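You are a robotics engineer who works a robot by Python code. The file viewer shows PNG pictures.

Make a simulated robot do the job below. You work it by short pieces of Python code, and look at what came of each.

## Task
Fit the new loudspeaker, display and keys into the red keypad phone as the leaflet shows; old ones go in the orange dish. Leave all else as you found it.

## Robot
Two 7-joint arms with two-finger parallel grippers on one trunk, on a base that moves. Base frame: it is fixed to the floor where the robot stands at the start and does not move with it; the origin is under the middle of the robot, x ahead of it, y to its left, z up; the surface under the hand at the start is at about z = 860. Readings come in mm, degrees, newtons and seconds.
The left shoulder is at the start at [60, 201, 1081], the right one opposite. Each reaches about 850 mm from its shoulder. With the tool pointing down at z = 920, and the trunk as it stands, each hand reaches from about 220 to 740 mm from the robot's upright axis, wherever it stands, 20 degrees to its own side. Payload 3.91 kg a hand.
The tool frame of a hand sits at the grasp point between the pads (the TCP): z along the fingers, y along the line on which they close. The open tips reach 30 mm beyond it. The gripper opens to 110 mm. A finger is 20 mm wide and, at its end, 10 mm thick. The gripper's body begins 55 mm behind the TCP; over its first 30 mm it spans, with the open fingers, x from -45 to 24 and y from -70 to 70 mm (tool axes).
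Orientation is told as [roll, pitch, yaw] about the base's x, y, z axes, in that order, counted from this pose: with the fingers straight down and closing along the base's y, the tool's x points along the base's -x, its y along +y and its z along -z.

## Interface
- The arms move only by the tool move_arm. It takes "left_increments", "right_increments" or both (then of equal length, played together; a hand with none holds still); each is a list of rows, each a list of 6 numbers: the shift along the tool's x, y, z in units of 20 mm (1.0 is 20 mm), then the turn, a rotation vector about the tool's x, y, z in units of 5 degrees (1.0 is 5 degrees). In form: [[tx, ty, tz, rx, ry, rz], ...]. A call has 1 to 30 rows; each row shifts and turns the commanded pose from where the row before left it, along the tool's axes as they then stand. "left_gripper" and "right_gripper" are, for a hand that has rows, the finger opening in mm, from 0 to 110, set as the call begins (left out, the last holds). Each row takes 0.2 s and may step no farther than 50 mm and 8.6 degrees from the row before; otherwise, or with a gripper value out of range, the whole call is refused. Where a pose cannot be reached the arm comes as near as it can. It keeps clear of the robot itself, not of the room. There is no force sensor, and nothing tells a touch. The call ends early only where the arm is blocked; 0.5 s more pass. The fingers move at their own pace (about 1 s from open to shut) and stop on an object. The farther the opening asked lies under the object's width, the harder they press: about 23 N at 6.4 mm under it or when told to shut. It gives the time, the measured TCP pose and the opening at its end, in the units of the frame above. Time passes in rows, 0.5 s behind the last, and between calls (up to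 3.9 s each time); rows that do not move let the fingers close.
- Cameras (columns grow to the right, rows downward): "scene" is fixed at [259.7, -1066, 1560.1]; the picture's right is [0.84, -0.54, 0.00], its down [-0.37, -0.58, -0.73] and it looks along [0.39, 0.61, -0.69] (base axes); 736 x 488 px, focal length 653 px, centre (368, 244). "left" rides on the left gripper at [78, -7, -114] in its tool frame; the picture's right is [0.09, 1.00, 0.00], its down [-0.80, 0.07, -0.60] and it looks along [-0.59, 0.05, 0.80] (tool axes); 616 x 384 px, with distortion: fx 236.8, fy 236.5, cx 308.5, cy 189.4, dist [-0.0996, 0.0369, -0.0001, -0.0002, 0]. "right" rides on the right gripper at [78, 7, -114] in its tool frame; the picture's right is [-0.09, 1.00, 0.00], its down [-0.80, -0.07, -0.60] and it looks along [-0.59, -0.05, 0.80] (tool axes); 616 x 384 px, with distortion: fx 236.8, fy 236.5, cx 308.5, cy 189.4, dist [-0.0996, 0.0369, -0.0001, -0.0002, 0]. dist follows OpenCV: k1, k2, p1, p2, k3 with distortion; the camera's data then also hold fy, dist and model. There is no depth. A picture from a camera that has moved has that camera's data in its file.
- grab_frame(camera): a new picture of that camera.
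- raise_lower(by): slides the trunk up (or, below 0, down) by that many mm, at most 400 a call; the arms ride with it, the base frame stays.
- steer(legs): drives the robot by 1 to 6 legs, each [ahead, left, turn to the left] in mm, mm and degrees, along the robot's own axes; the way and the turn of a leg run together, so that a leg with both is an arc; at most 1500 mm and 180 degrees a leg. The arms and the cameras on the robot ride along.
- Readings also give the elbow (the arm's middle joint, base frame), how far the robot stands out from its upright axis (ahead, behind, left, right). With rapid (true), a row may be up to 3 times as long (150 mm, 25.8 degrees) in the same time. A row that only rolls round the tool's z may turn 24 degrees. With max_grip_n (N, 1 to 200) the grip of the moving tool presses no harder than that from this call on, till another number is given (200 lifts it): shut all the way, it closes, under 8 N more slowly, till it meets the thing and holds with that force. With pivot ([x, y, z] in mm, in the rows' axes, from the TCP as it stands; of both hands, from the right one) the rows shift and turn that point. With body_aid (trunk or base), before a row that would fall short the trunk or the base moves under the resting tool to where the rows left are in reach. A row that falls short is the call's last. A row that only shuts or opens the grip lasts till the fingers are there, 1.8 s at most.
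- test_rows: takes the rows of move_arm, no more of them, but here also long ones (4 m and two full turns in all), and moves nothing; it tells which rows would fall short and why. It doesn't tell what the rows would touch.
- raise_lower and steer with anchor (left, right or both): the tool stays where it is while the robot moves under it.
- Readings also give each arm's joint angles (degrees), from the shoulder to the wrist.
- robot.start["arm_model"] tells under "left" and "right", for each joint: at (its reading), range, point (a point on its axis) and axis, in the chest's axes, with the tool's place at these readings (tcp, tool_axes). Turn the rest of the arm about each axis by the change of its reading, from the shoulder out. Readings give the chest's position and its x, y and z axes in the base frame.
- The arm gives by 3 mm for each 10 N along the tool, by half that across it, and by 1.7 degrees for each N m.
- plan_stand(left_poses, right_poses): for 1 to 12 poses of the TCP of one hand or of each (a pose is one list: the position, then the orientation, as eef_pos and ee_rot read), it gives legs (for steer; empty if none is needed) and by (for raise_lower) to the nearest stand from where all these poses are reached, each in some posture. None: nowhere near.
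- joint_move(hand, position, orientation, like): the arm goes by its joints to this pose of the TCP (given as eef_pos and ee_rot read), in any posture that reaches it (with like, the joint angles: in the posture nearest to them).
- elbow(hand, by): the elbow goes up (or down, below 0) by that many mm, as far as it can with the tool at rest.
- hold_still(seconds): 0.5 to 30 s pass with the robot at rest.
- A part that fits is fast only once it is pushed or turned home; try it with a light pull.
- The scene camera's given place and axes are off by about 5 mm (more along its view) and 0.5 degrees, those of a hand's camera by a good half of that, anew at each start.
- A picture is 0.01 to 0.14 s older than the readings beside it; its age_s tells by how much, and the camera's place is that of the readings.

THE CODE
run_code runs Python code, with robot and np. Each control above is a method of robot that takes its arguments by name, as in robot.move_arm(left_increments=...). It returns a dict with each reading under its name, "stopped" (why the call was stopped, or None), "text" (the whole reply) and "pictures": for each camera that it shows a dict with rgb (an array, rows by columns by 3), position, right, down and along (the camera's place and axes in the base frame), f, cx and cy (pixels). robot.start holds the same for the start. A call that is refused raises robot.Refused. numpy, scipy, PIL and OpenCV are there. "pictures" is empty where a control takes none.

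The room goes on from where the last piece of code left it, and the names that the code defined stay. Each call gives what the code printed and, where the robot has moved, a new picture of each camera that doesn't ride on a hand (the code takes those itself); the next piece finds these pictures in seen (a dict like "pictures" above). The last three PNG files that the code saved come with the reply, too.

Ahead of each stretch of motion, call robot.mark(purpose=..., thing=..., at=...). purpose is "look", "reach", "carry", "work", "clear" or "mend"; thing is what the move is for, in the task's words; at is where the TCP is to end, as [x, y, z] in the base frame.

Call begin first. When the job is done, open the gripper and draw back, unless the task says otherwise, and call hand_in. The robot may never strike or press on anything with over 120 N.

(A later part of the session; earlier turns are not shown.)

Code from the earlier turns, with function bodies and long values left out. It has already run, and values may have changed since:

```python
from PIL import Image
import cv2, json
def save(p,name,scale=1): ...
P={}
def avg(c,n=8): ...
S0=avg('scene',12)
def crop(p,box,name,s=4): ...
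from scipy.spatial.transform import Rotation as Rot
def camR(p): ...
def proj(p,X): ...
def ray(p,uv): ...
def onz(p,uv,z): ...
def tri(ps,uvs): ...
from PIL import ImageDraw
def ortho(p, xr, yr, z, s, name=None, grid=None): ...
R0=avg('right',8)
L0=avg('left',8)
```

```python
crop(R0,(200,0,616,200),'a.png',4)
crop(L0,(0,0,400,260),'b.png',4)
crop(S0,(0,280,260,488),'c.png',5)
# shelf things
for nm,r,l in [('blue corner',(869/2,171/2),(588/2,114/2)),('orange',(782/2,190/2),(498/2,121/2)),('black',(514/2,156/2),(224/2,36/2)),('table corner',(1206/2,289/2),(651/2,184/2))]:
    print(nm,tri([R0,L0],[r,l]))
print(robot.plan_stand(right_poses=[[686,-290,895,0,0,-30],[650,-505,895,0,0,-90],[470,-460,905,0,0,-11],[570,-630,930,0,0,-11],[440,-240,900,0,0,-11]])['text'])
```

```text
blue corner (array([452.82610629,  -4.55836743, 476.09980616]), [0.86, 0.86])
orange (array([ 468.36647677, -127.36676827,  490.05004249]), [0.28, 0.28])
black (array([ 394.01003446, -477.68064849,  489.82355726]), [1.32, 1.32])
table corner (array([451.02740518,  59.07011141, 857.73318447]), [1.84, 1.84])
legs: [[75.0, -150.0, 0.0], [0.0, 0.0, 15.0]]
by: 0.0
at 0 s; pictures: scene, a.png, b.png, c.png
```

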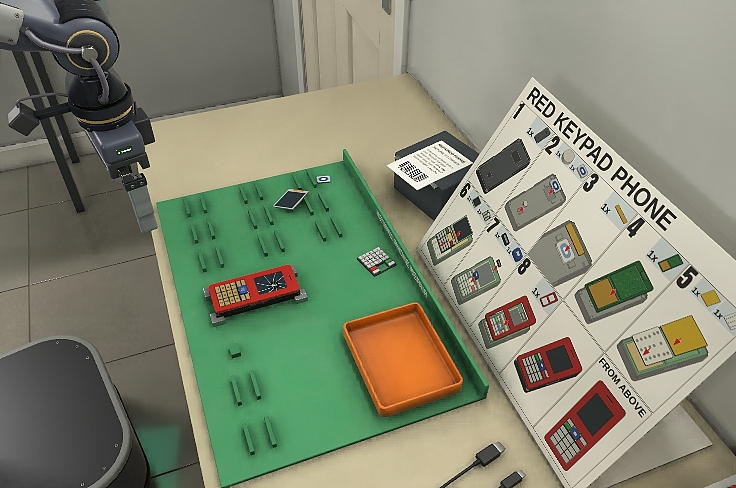

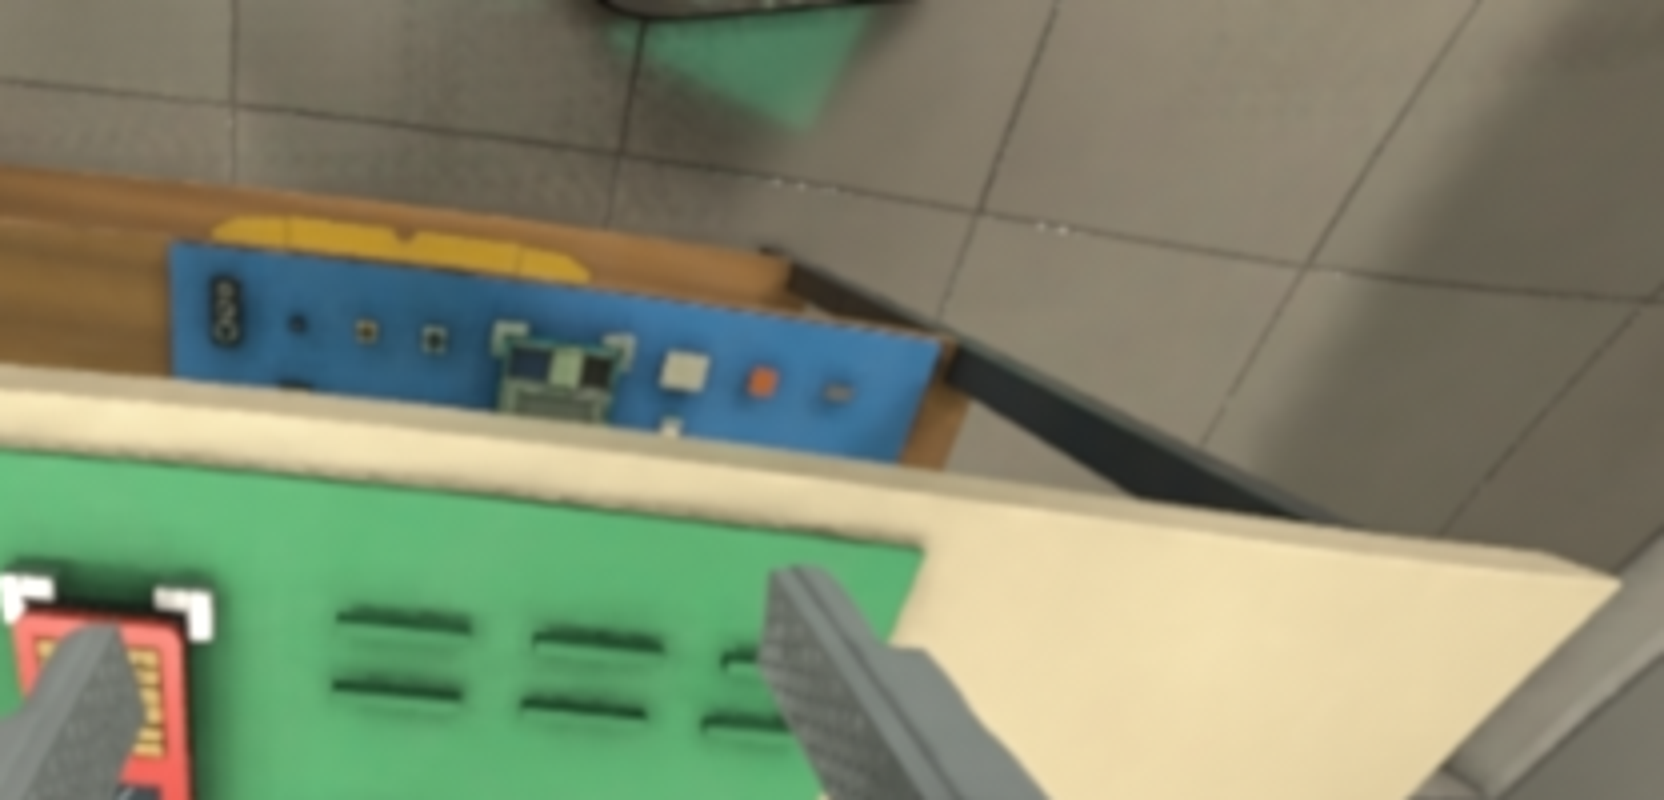

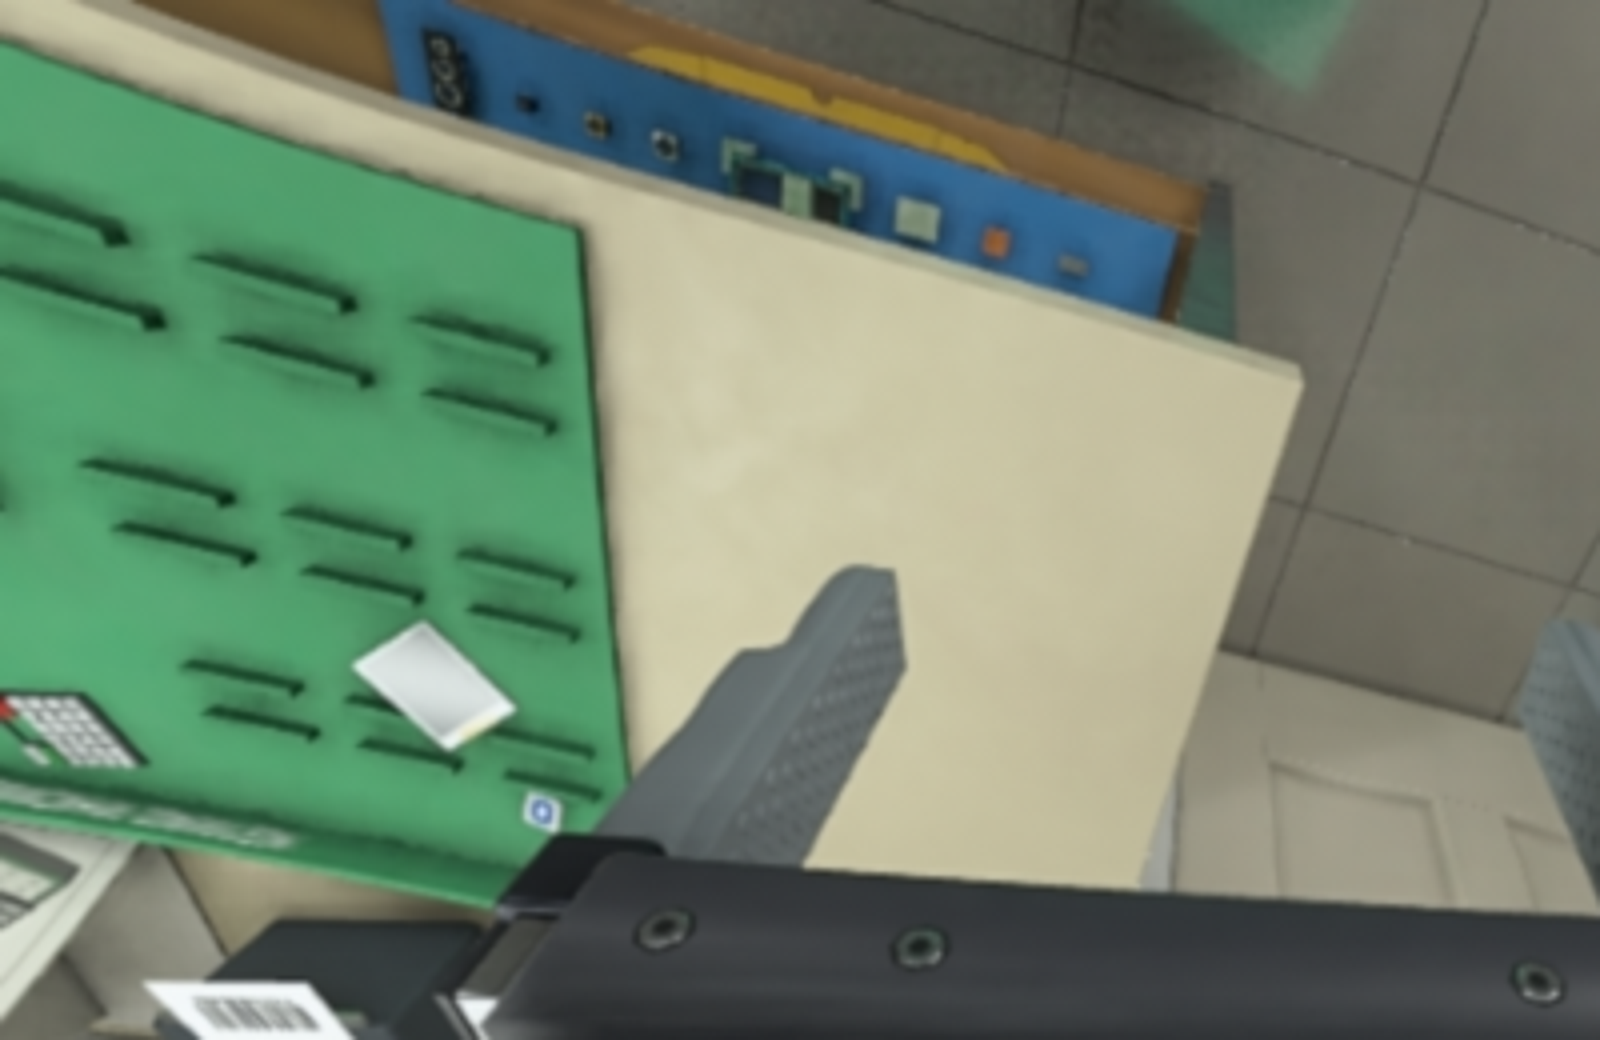

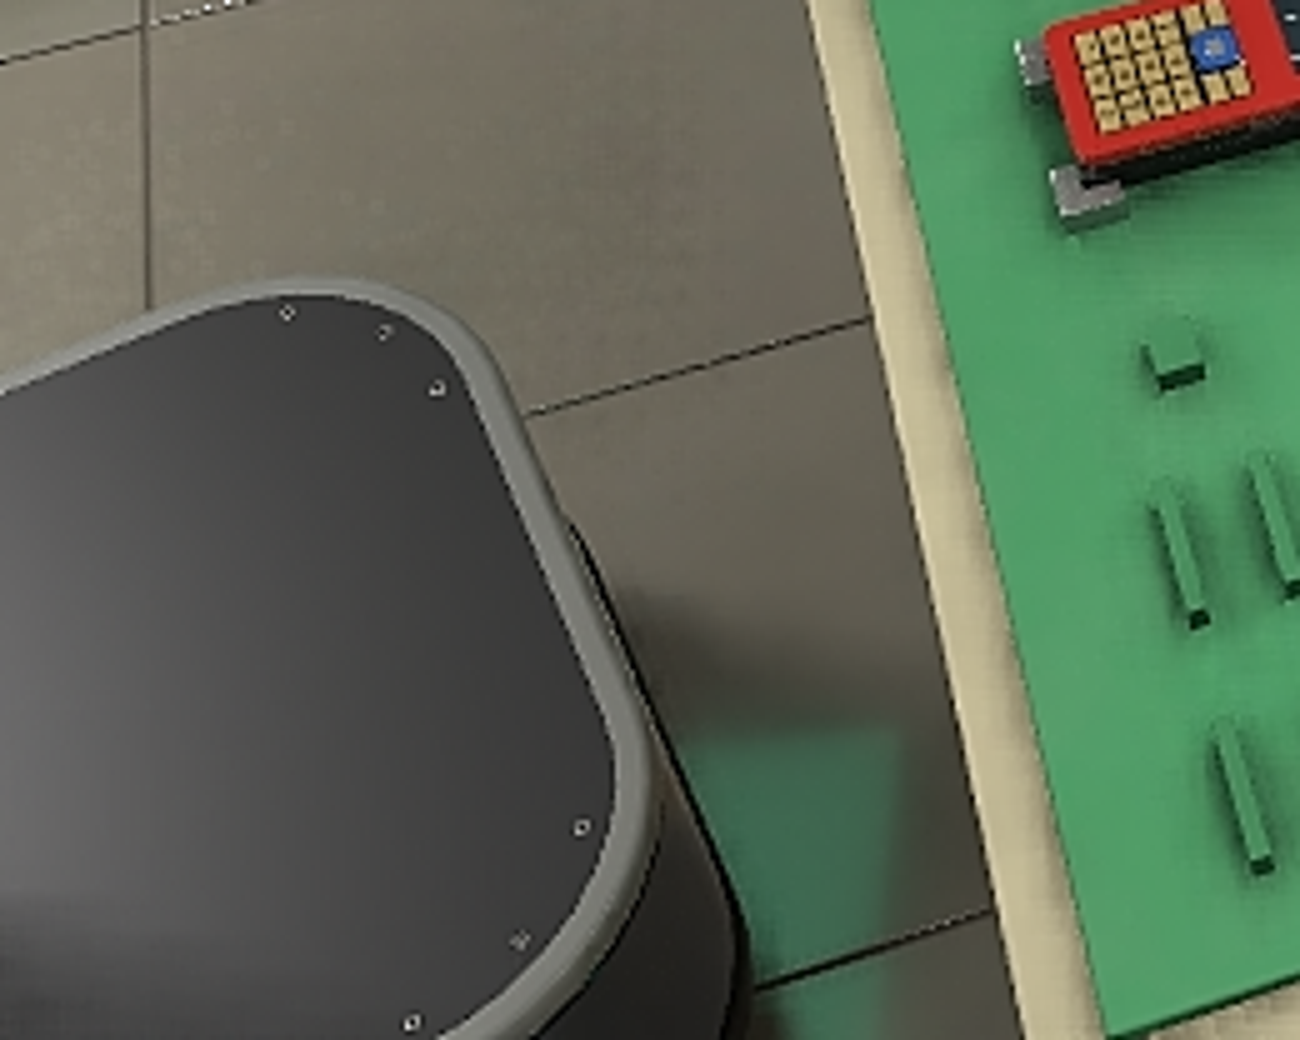

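```python
for z in (0,30,60,100): print(z,onz(R0,[(200+650/4,20/4),(200+850/4,3/4)],z).round(0).tolist(), onz(S0,[(570/5,280+520/5),(745/5,280+930/5)],z).round(0).tolist())
for z in (300,350,400,450): print(z,onz(S0,[(490/5,280+350/5),(640/5,280+700/5),(200/5,280+295/5),(0,280+385/5)],z).round(0).tolist())
print(onz(R0,[(200+765/4,250/4)],0), onz(R0,[(200+790/4,258/4),(200,168/4)],150))
a=onz(R0,[(861/2,273/2),(4/2,185/2)],864);print(a,np.degrees(np.arctan2(a[0,0]-a[1,0],a[0,1]-a[1,1])))
import inspect
print([m for m in dir(robot) if not m.startswith('_')])
```

```text
0 [[243.0, -117.0, 0.0], [243.0, 79.0, 0.0]] [[236.0, 227.0, 0.0], [236.0, -69.0, 0.0]]
30 [[244.0, -123.0, 30.0], [244.0, 68.0, 30.0]] [[237.0, 202.0, 30.0], [236.0, -88.0, 30.0]]
60 [[245.0, -129.0, 60.0], [245.0, 57.0, 60.0]] [[237.0, 177.0, 60.0], [237.0, -107.0, 60.0]]
100 [[247.0, -136.0, 100.0], [246.0, 43.0, 100.0]] [[238.0, 144.0, 100.0], [237.0, -133.0, 100.0]]
300 [[238.0, 95.0, 300.0], [238.0, -131.0, 300.0], [129.0, 205.0, 300.0], [36.0, 201.0, 300.0]]
350 [[239.0, 49.0, 350.0], [239.0, -168.0, 350.0], [134.0, 155.0, 350.0], [45.0, 150.0, 350.0]]
400 [[240.0, 3.0, 400.0], [240.0, -205.0, 400.0], [139.0, 104.0, 400.0], [54.0, 100.0, 400.0]]
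450 [[240.0, -43.0, 450.0], [241.0, -242.0, 450.0], [144.0, 54.0, 450.0], [63.0, 50.0, 450.0]]
[462.73750246  16.2498457    0.        ] [[ 448.09073201   -4.81158349  150.        ]
 [ 304.53068832 -738.10842849  150.        ]]
[[ 418.96262643 -189.21840393  864.        ]
 [ 318.30045347 -695.52729653  864.        ]] 11.244673819122147
['Refused', 'start']
at 0 s; pictures: none, as the robot has not moved
```

```python
# homography from leaflet grid
src=np.float32([(410+557/5,70+160/5),(410+1400/5,230+175/5),(410+620/5,230+985/5),(410+55/5,230+100/5)])-0.5
W,H=1600,1000
dst=np.float32([(0,0),(W*0.8,0),(W*0.8,H),(0,H)])
Hm=cv2.getPerspectiveTransform(src,dst+np.float32([30,30]))
im=cv2.warpPerspective(S0['rgb'],Hm,(W+60,H+60),flags=cv2.INTER_LANCZOS4)
Image.fromarray(im).save('a.png')
crop(S0,(495,165,615,295),'b.png',10)
crop(S0,(420,190,540,320),'c.png',10)
```

```text
at 0 s; pictures: a.png, b.png, c.png
```

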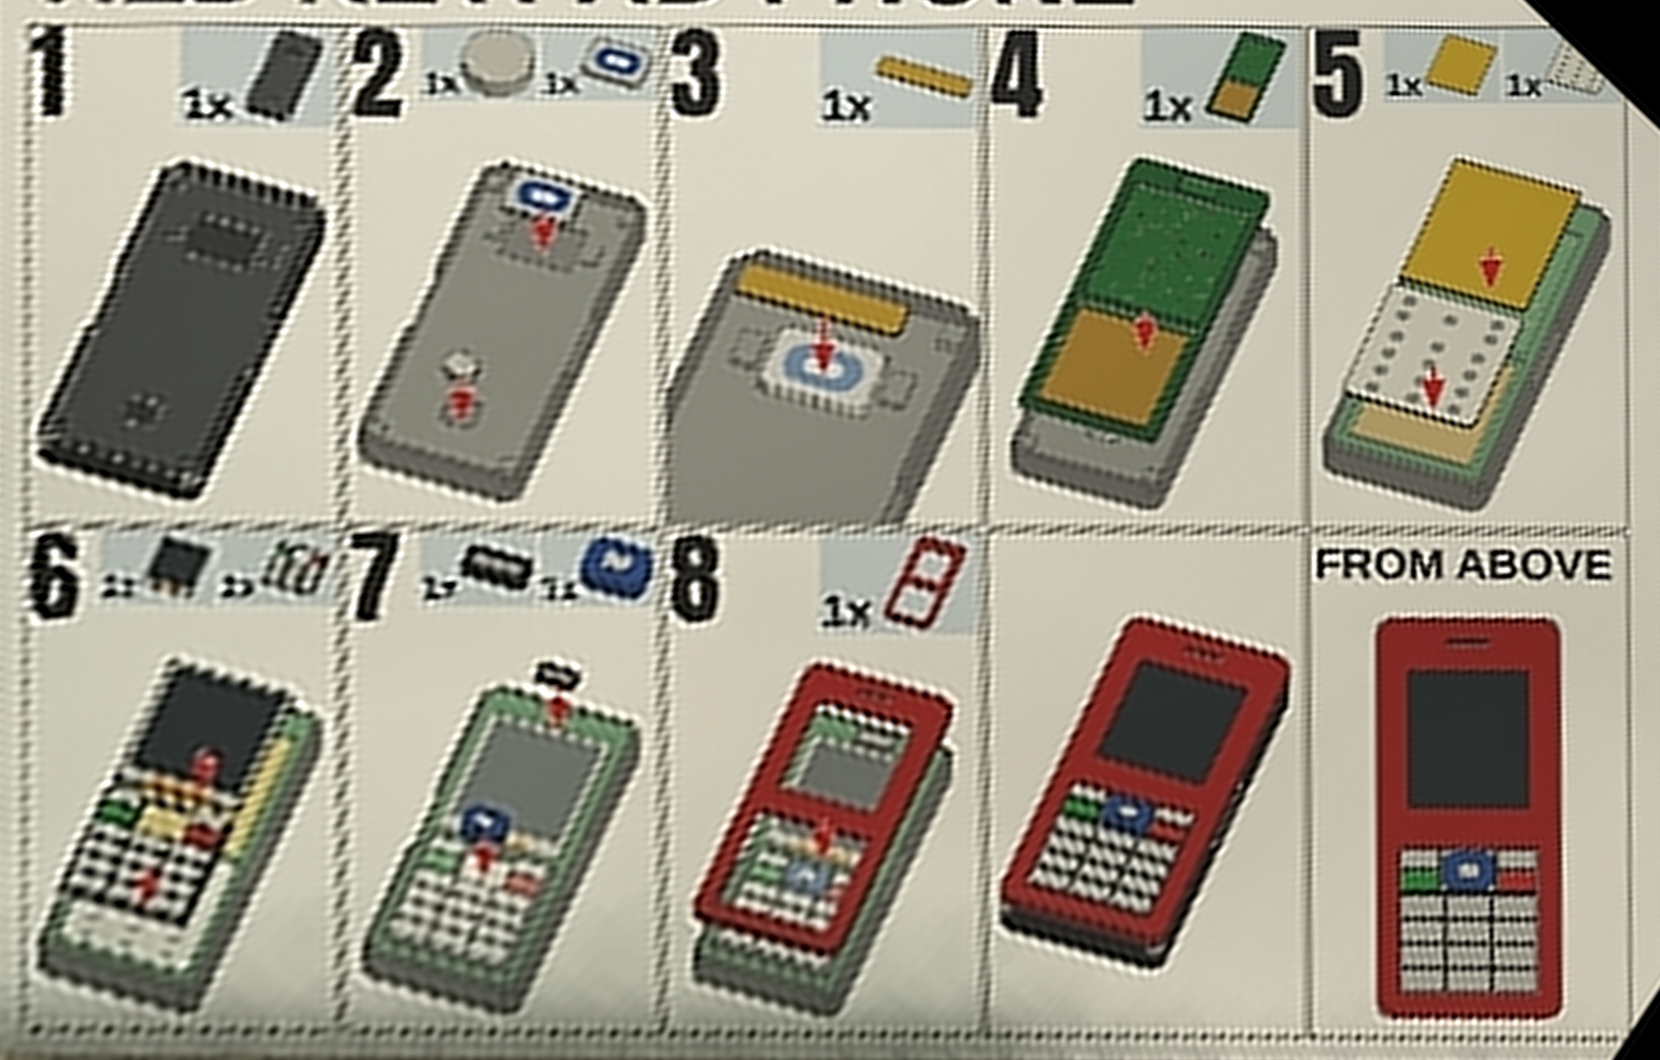

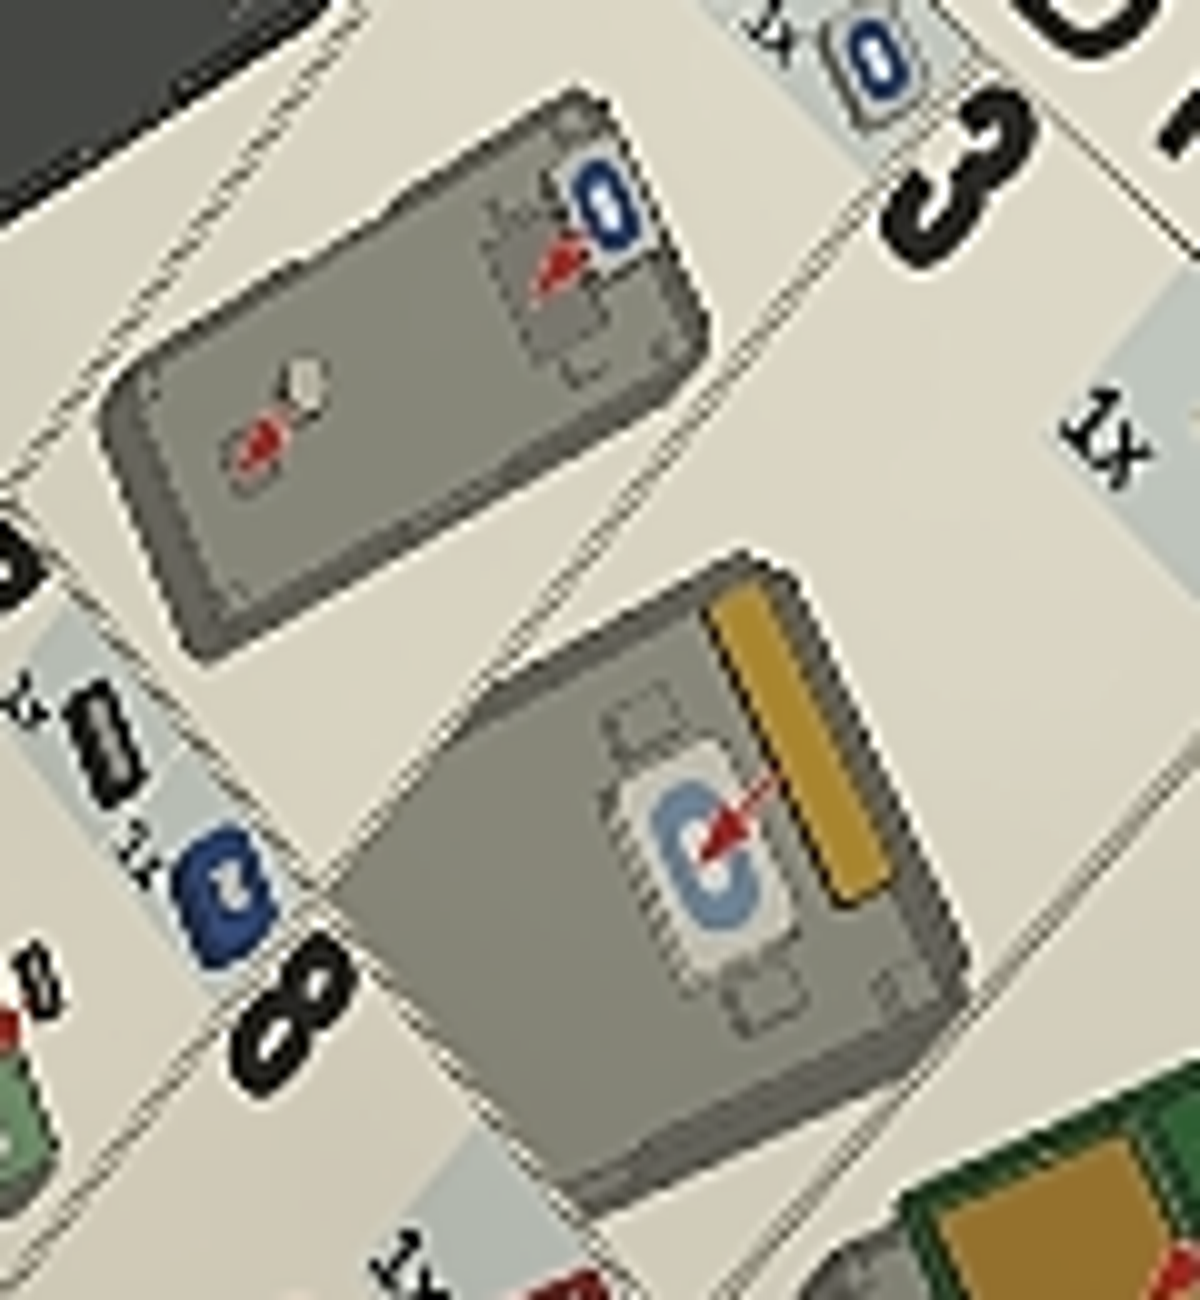

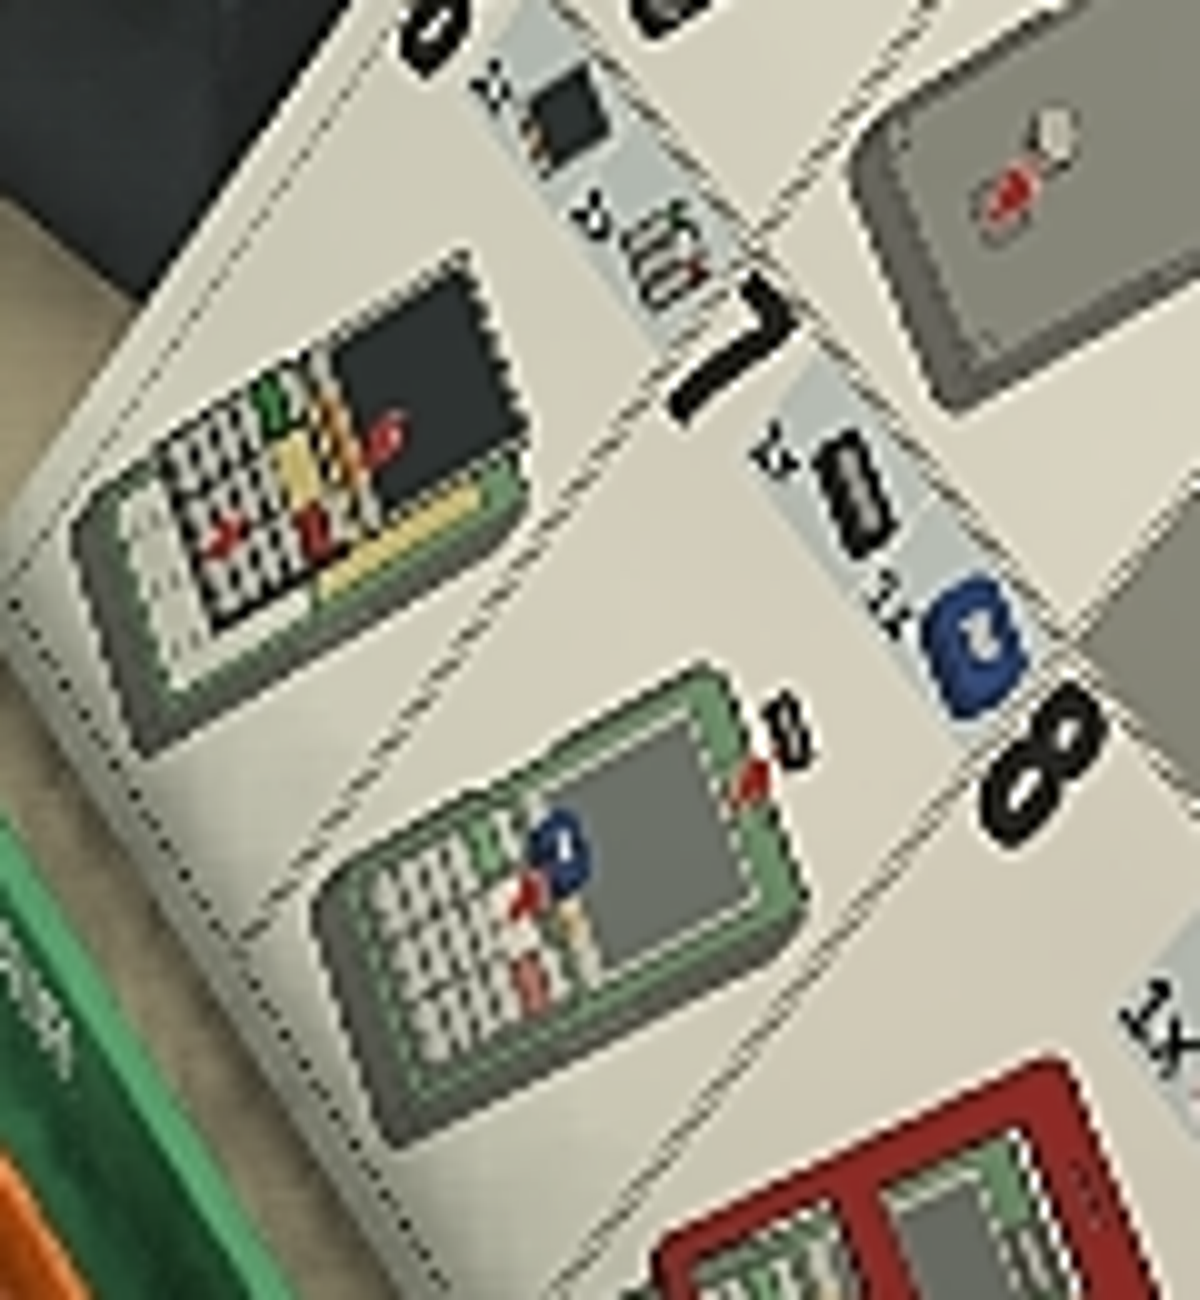

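```python
robot.mark(purpose="reach",thing="red keypad phone",at=[432,-478,1027])
r=robot.steer(legs=[[70,-135,0]])
print(r['text'])
R1=avg('right',8);L1=avg('left',8)
print(R1['position'],np.array(r['right_eef_pos'])-R1['position'],L1['position'],np.array(r['left_eef_pos'])-L1['position'])
save(R1,'a.png',2);save(L1,'b.png',2)
```

```text
time_s: 1.7
left_eef_pos: [516.1, -104.1, 1097.3]
left_ee_rot: [0.2, 0.3, 0.0]
left_gripper_width: 109.9
left_joint angles: [-35.3, 30.5, -5.6, 86.4, -15.0, 74.3, 35.8]
left_elbow: [267.2, 70.2, 1389.2]
right_eef_pos: [433.0, -479.0, 1027.2]
right_ee_rot: [0.1, 0.0, 0.0]
right_gripper_width: 109.8
right_joint angles: [7.5, 6.1, -8.0, 111.6, -21.7, 58.8, -4.6]
right_elbow: [167.5, -458.9, 1397.5]
trunk travel left (down, up): [-525.0, 65.0]
robot x, y, heading: [71.2, -133.6, -0.1]
stands out: [498.0, 287.0, 297.0, 413.0]
chest position: [71.7, -136.7, 1081.0]
chest axes: [[1.0, 0.0001, -0.0018], [-0.0001, 1.0, 0.0011], [0.0018, -0.0011, 1.0]]
[ 355.7 -471.5 1142.4] [  77.3   -7.5 -115.2] [ 437.2 -111.1 1211.7] [  78.9    7.  -114.4]
at 2 s; pictures: scene, a.png, b.png
```

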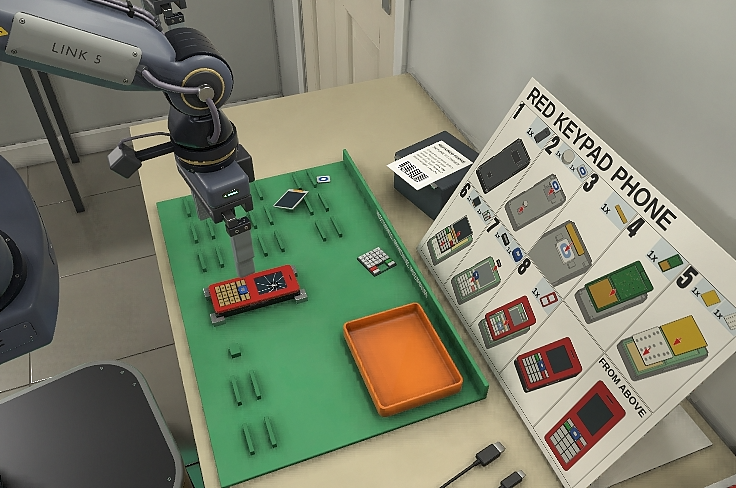

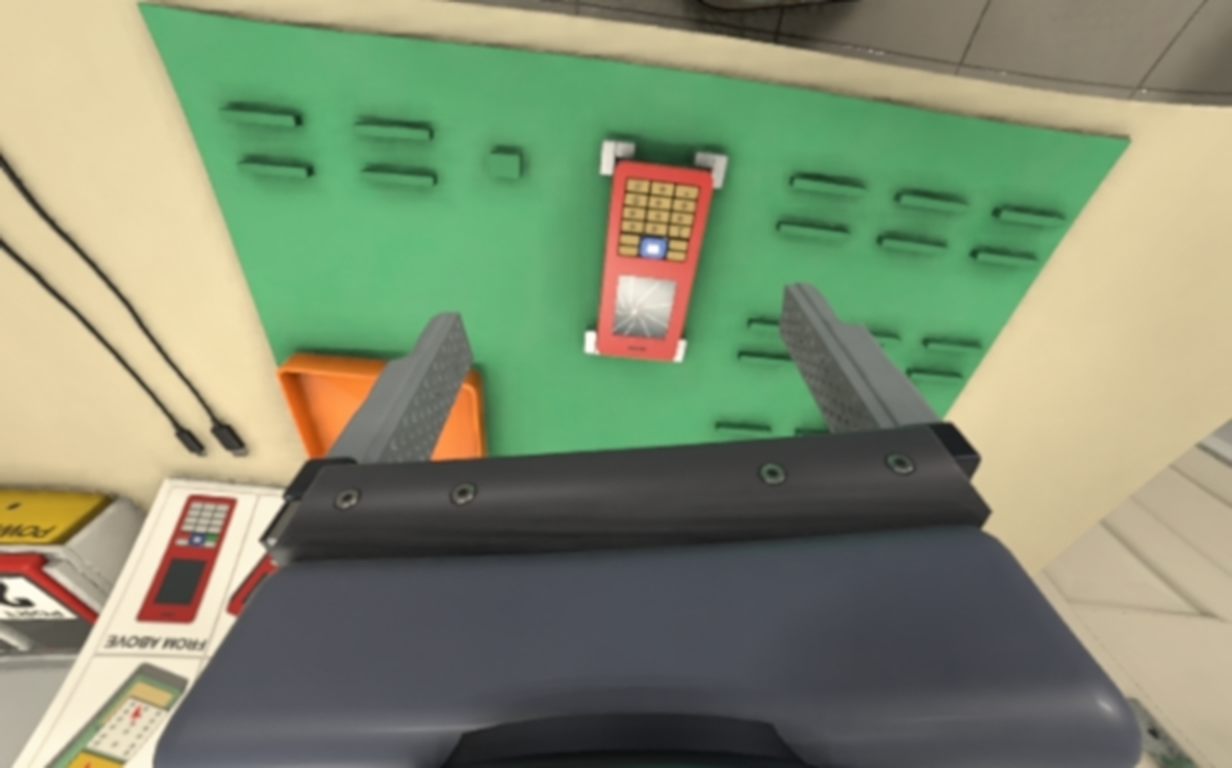

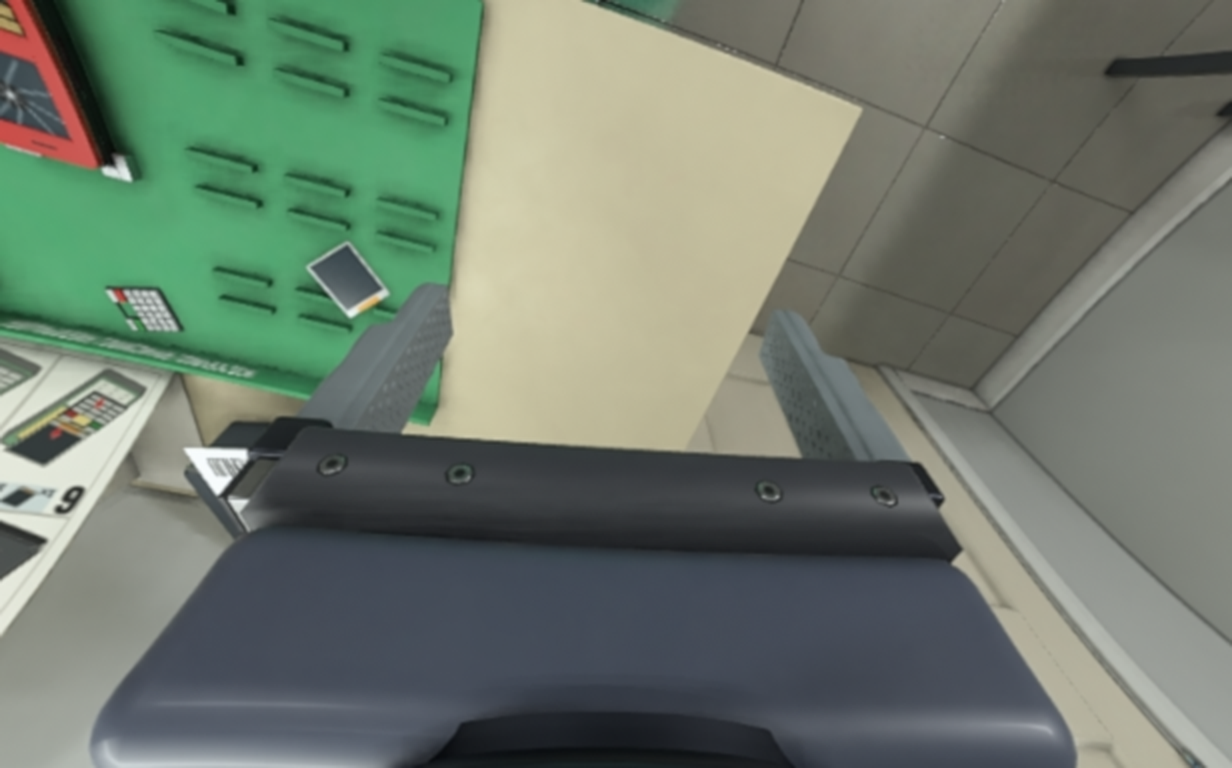

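```python
R00=np.diag([-1.,1,-1])
def Rtool(rpy): return Rot.from_euler('xyz',rpy,degrees=True).as_matrix()@R00
def rpy_of(R): return Rot.from_matrix(R@R00).as_euler('xyz',degrees=True)
for p,rd in ((R0,robot.start),(R1,r)):
    Rt=Rtool(rd['right_ee_rot']); print(Rt.T@(p['position']-rd['right_eef_pos']), (camR(p)@Rt).round(4).tolist())
crop(R1,(280,55,380,195),'a.png',8)
crop(L1,(0,0,230,180),'b.png',6)
crop(S0,(195,255,315,335),'c.png',12)
```

```text
[  76.8          8.1005262 -114.8860369] [[-0.0879, 0.9961, 0.0015], [-0.8017, -0.0698, -0.5936], [-0.5912, -0.0534, 0.8047]]
[  77.3           7.7010504  -115.18673458] [[-0.0891, 0.996, 0.0002], [-0.8027, -0.0717, -0.5921], [-0.5897, -0.053, 0.8059]]
at 2 s; pictures: a.png, b.png, c.png
```

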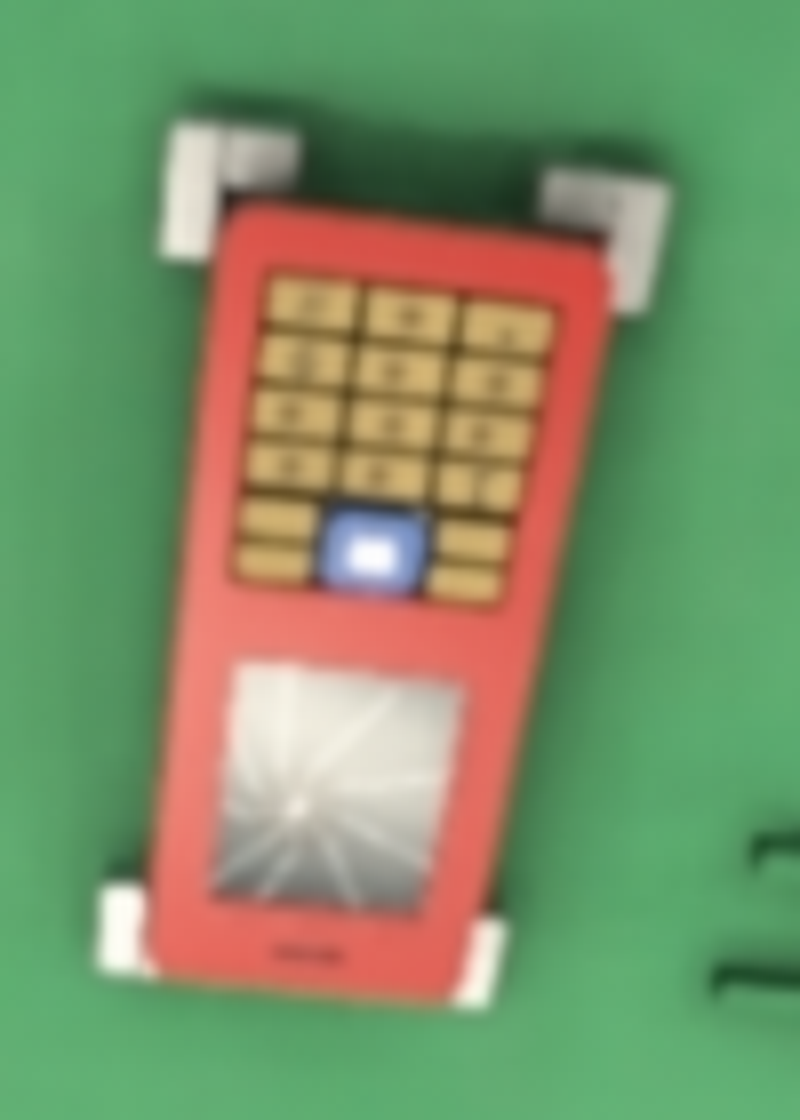

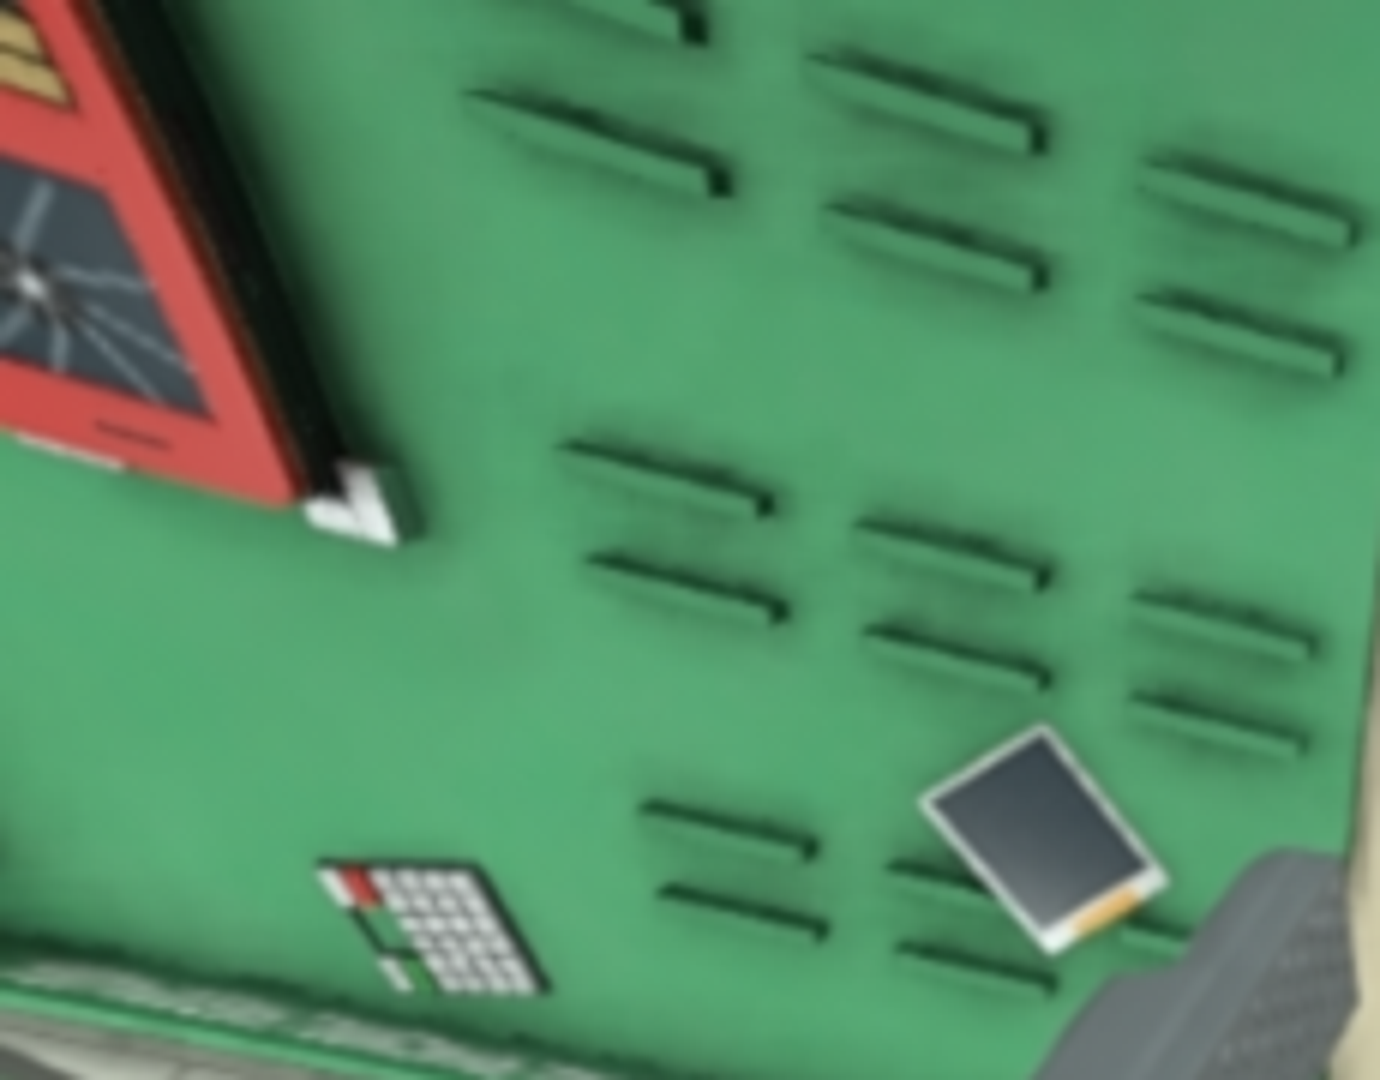

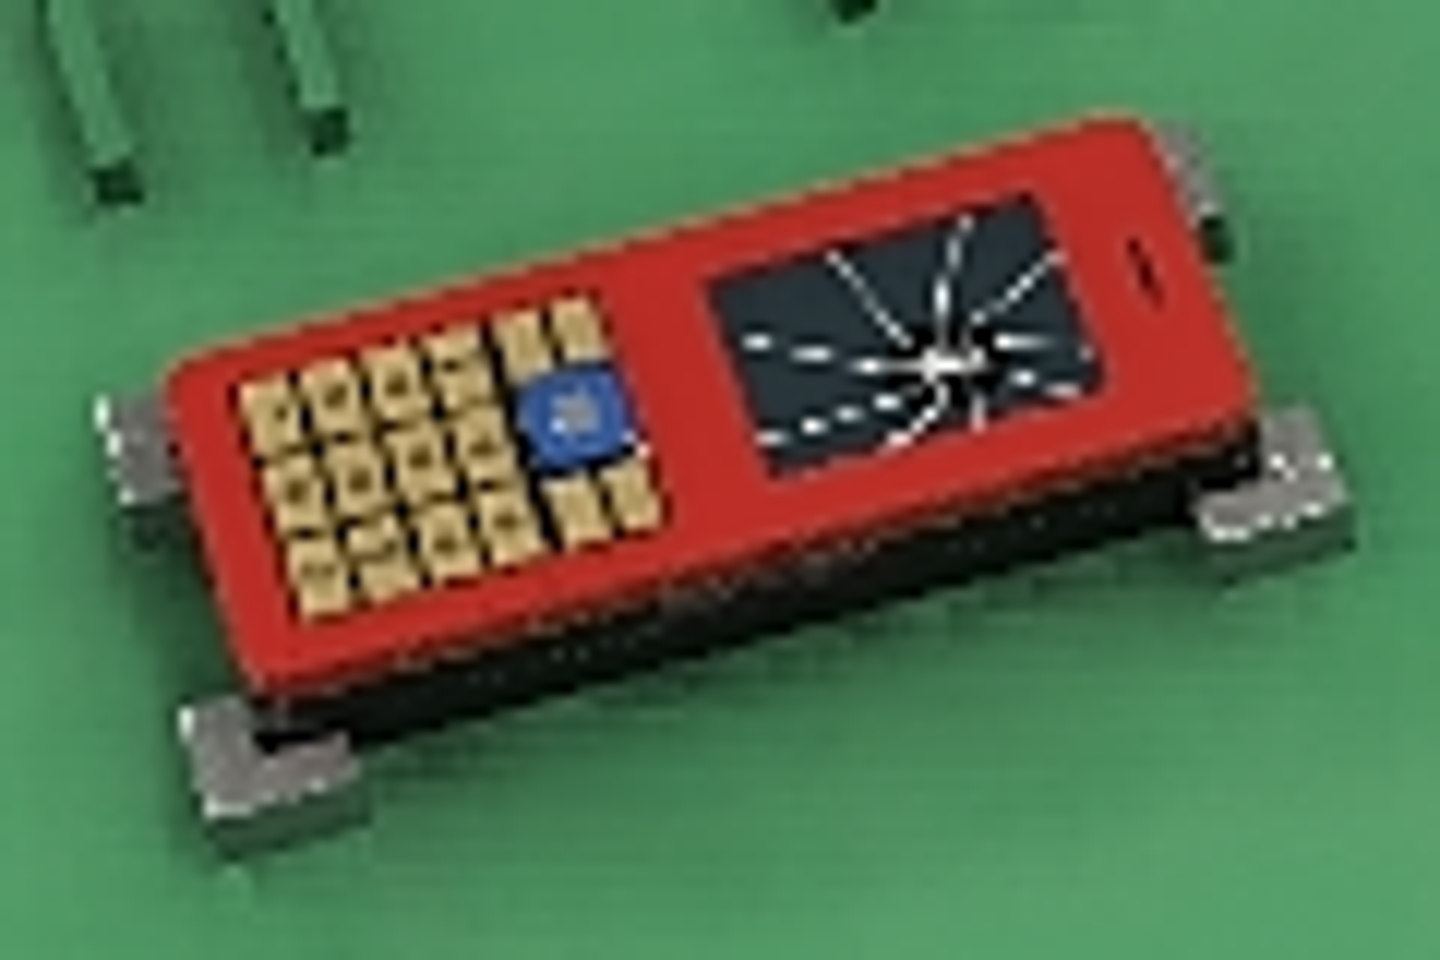

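```python
TH=-11.2
PC=np.array([472.,-462.,0])
def Rz(a): return Rot.from_euler('z',a,degrees=True).as_matrix()
def W(uvz): return np.asarray(uvz,float)@Rz(TH).T+PC
def U(X): return (np.asarray(X,float)-PC)@Rz(TH)
def orthoU(p,ur,vr,z,s,name=None,grid=None,gain=1,gamma=1):
    us=ur[1]-(np.arange(int((ur[1]-ur[0])*s))+.5)/s; vs=vr[1]-(np.arange(int((vr[1]-vr[0])*s))+.5)/s
    X,Y=np.meshgrid(us,vs,indexing='ij')
    uv=(proj(p,W(np.stack([X,Y,np.full_like(X,z)],-1)))-0.5).astype(np.float32)
    im=cv2.remap(p['rgb'].astype(np.float32),uv[...,0],uv[...,1],cv2.INTER_CUBIC)
    im=Image.fromarray(np.clip(255*(np.clip(im,0,255)/255)**gamma*gain,0,255).astype(np.uint8))
    if grid:
        d=ImageDraw.Draw(im,'RGBA')
        for x in np.arange(np.ceil(ur[0]/grid)*grid,ur[1],grid):
            r=(ur[1]-x)*s; d.line([(0,r),(im.width,r)],fill=(0,255,255,70)); d.text((2,r),str(int(x)),fill=(255,255,0))
        for y in np.arange(np.ceil(vr[0]/grid)*grid,vr[1],grid):
            c=(vr[1]-y)*s; d.line([(c,0),(c,im.height)],fill=(0,255,255,70)); d.text((c+2,2),str(int(y)),fill=(255,255,0))
    if name: im.save(name)
    return im
def hcat(ims,name):
    w=sum(i.width for i in ims)+6*(len(ims)-1);h=max(i.height for i in ims)
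    o=Image.new('RGB',(w,h));x=0
    for i in ims: o.paste(i,(x,0));x+=i.width+6
    o.save(name)
f1=lambda x,y:(280+x/8,55+y/8); f2=lambda x,y:(x/6,y/6)
for a,b in [((420,915),(215,422)),((468,683),(106,190)),((503,608),(77,112)),((308,955),(135,436)),((299,806),(30,284))]:
    X,e=tri([R1,L1],[f1(*a),f2(*b)]);print(X.round(1),U(X).round(1),e)
hcat([orthoU(p,(-80,80),(-45,45),883,6,grid=10) for p in (R0,R1,L1)],'a.png')
```

```text
[ 513.6 -455.2  889. ] [ 39.5  14.8 889. ] [0.72, 0.72]
[ 474.6 -447.   889.1] [-3.000e-01  1.530e+01  8.891e+02] [0.65, 0.65]
[ 463.1 -441.9  890. ] [-12.6  18.  890. ] [0.65, 0.65]
[ 518.9 -473.   889. ] [ 48.2  -1.7 889. ] [0.26, 0.26]
[ 493.  -472.7  888.2] [ 22.7  -6.5 888.2] [0.62, 0.62]
at 2 s; pictures: a.png
```

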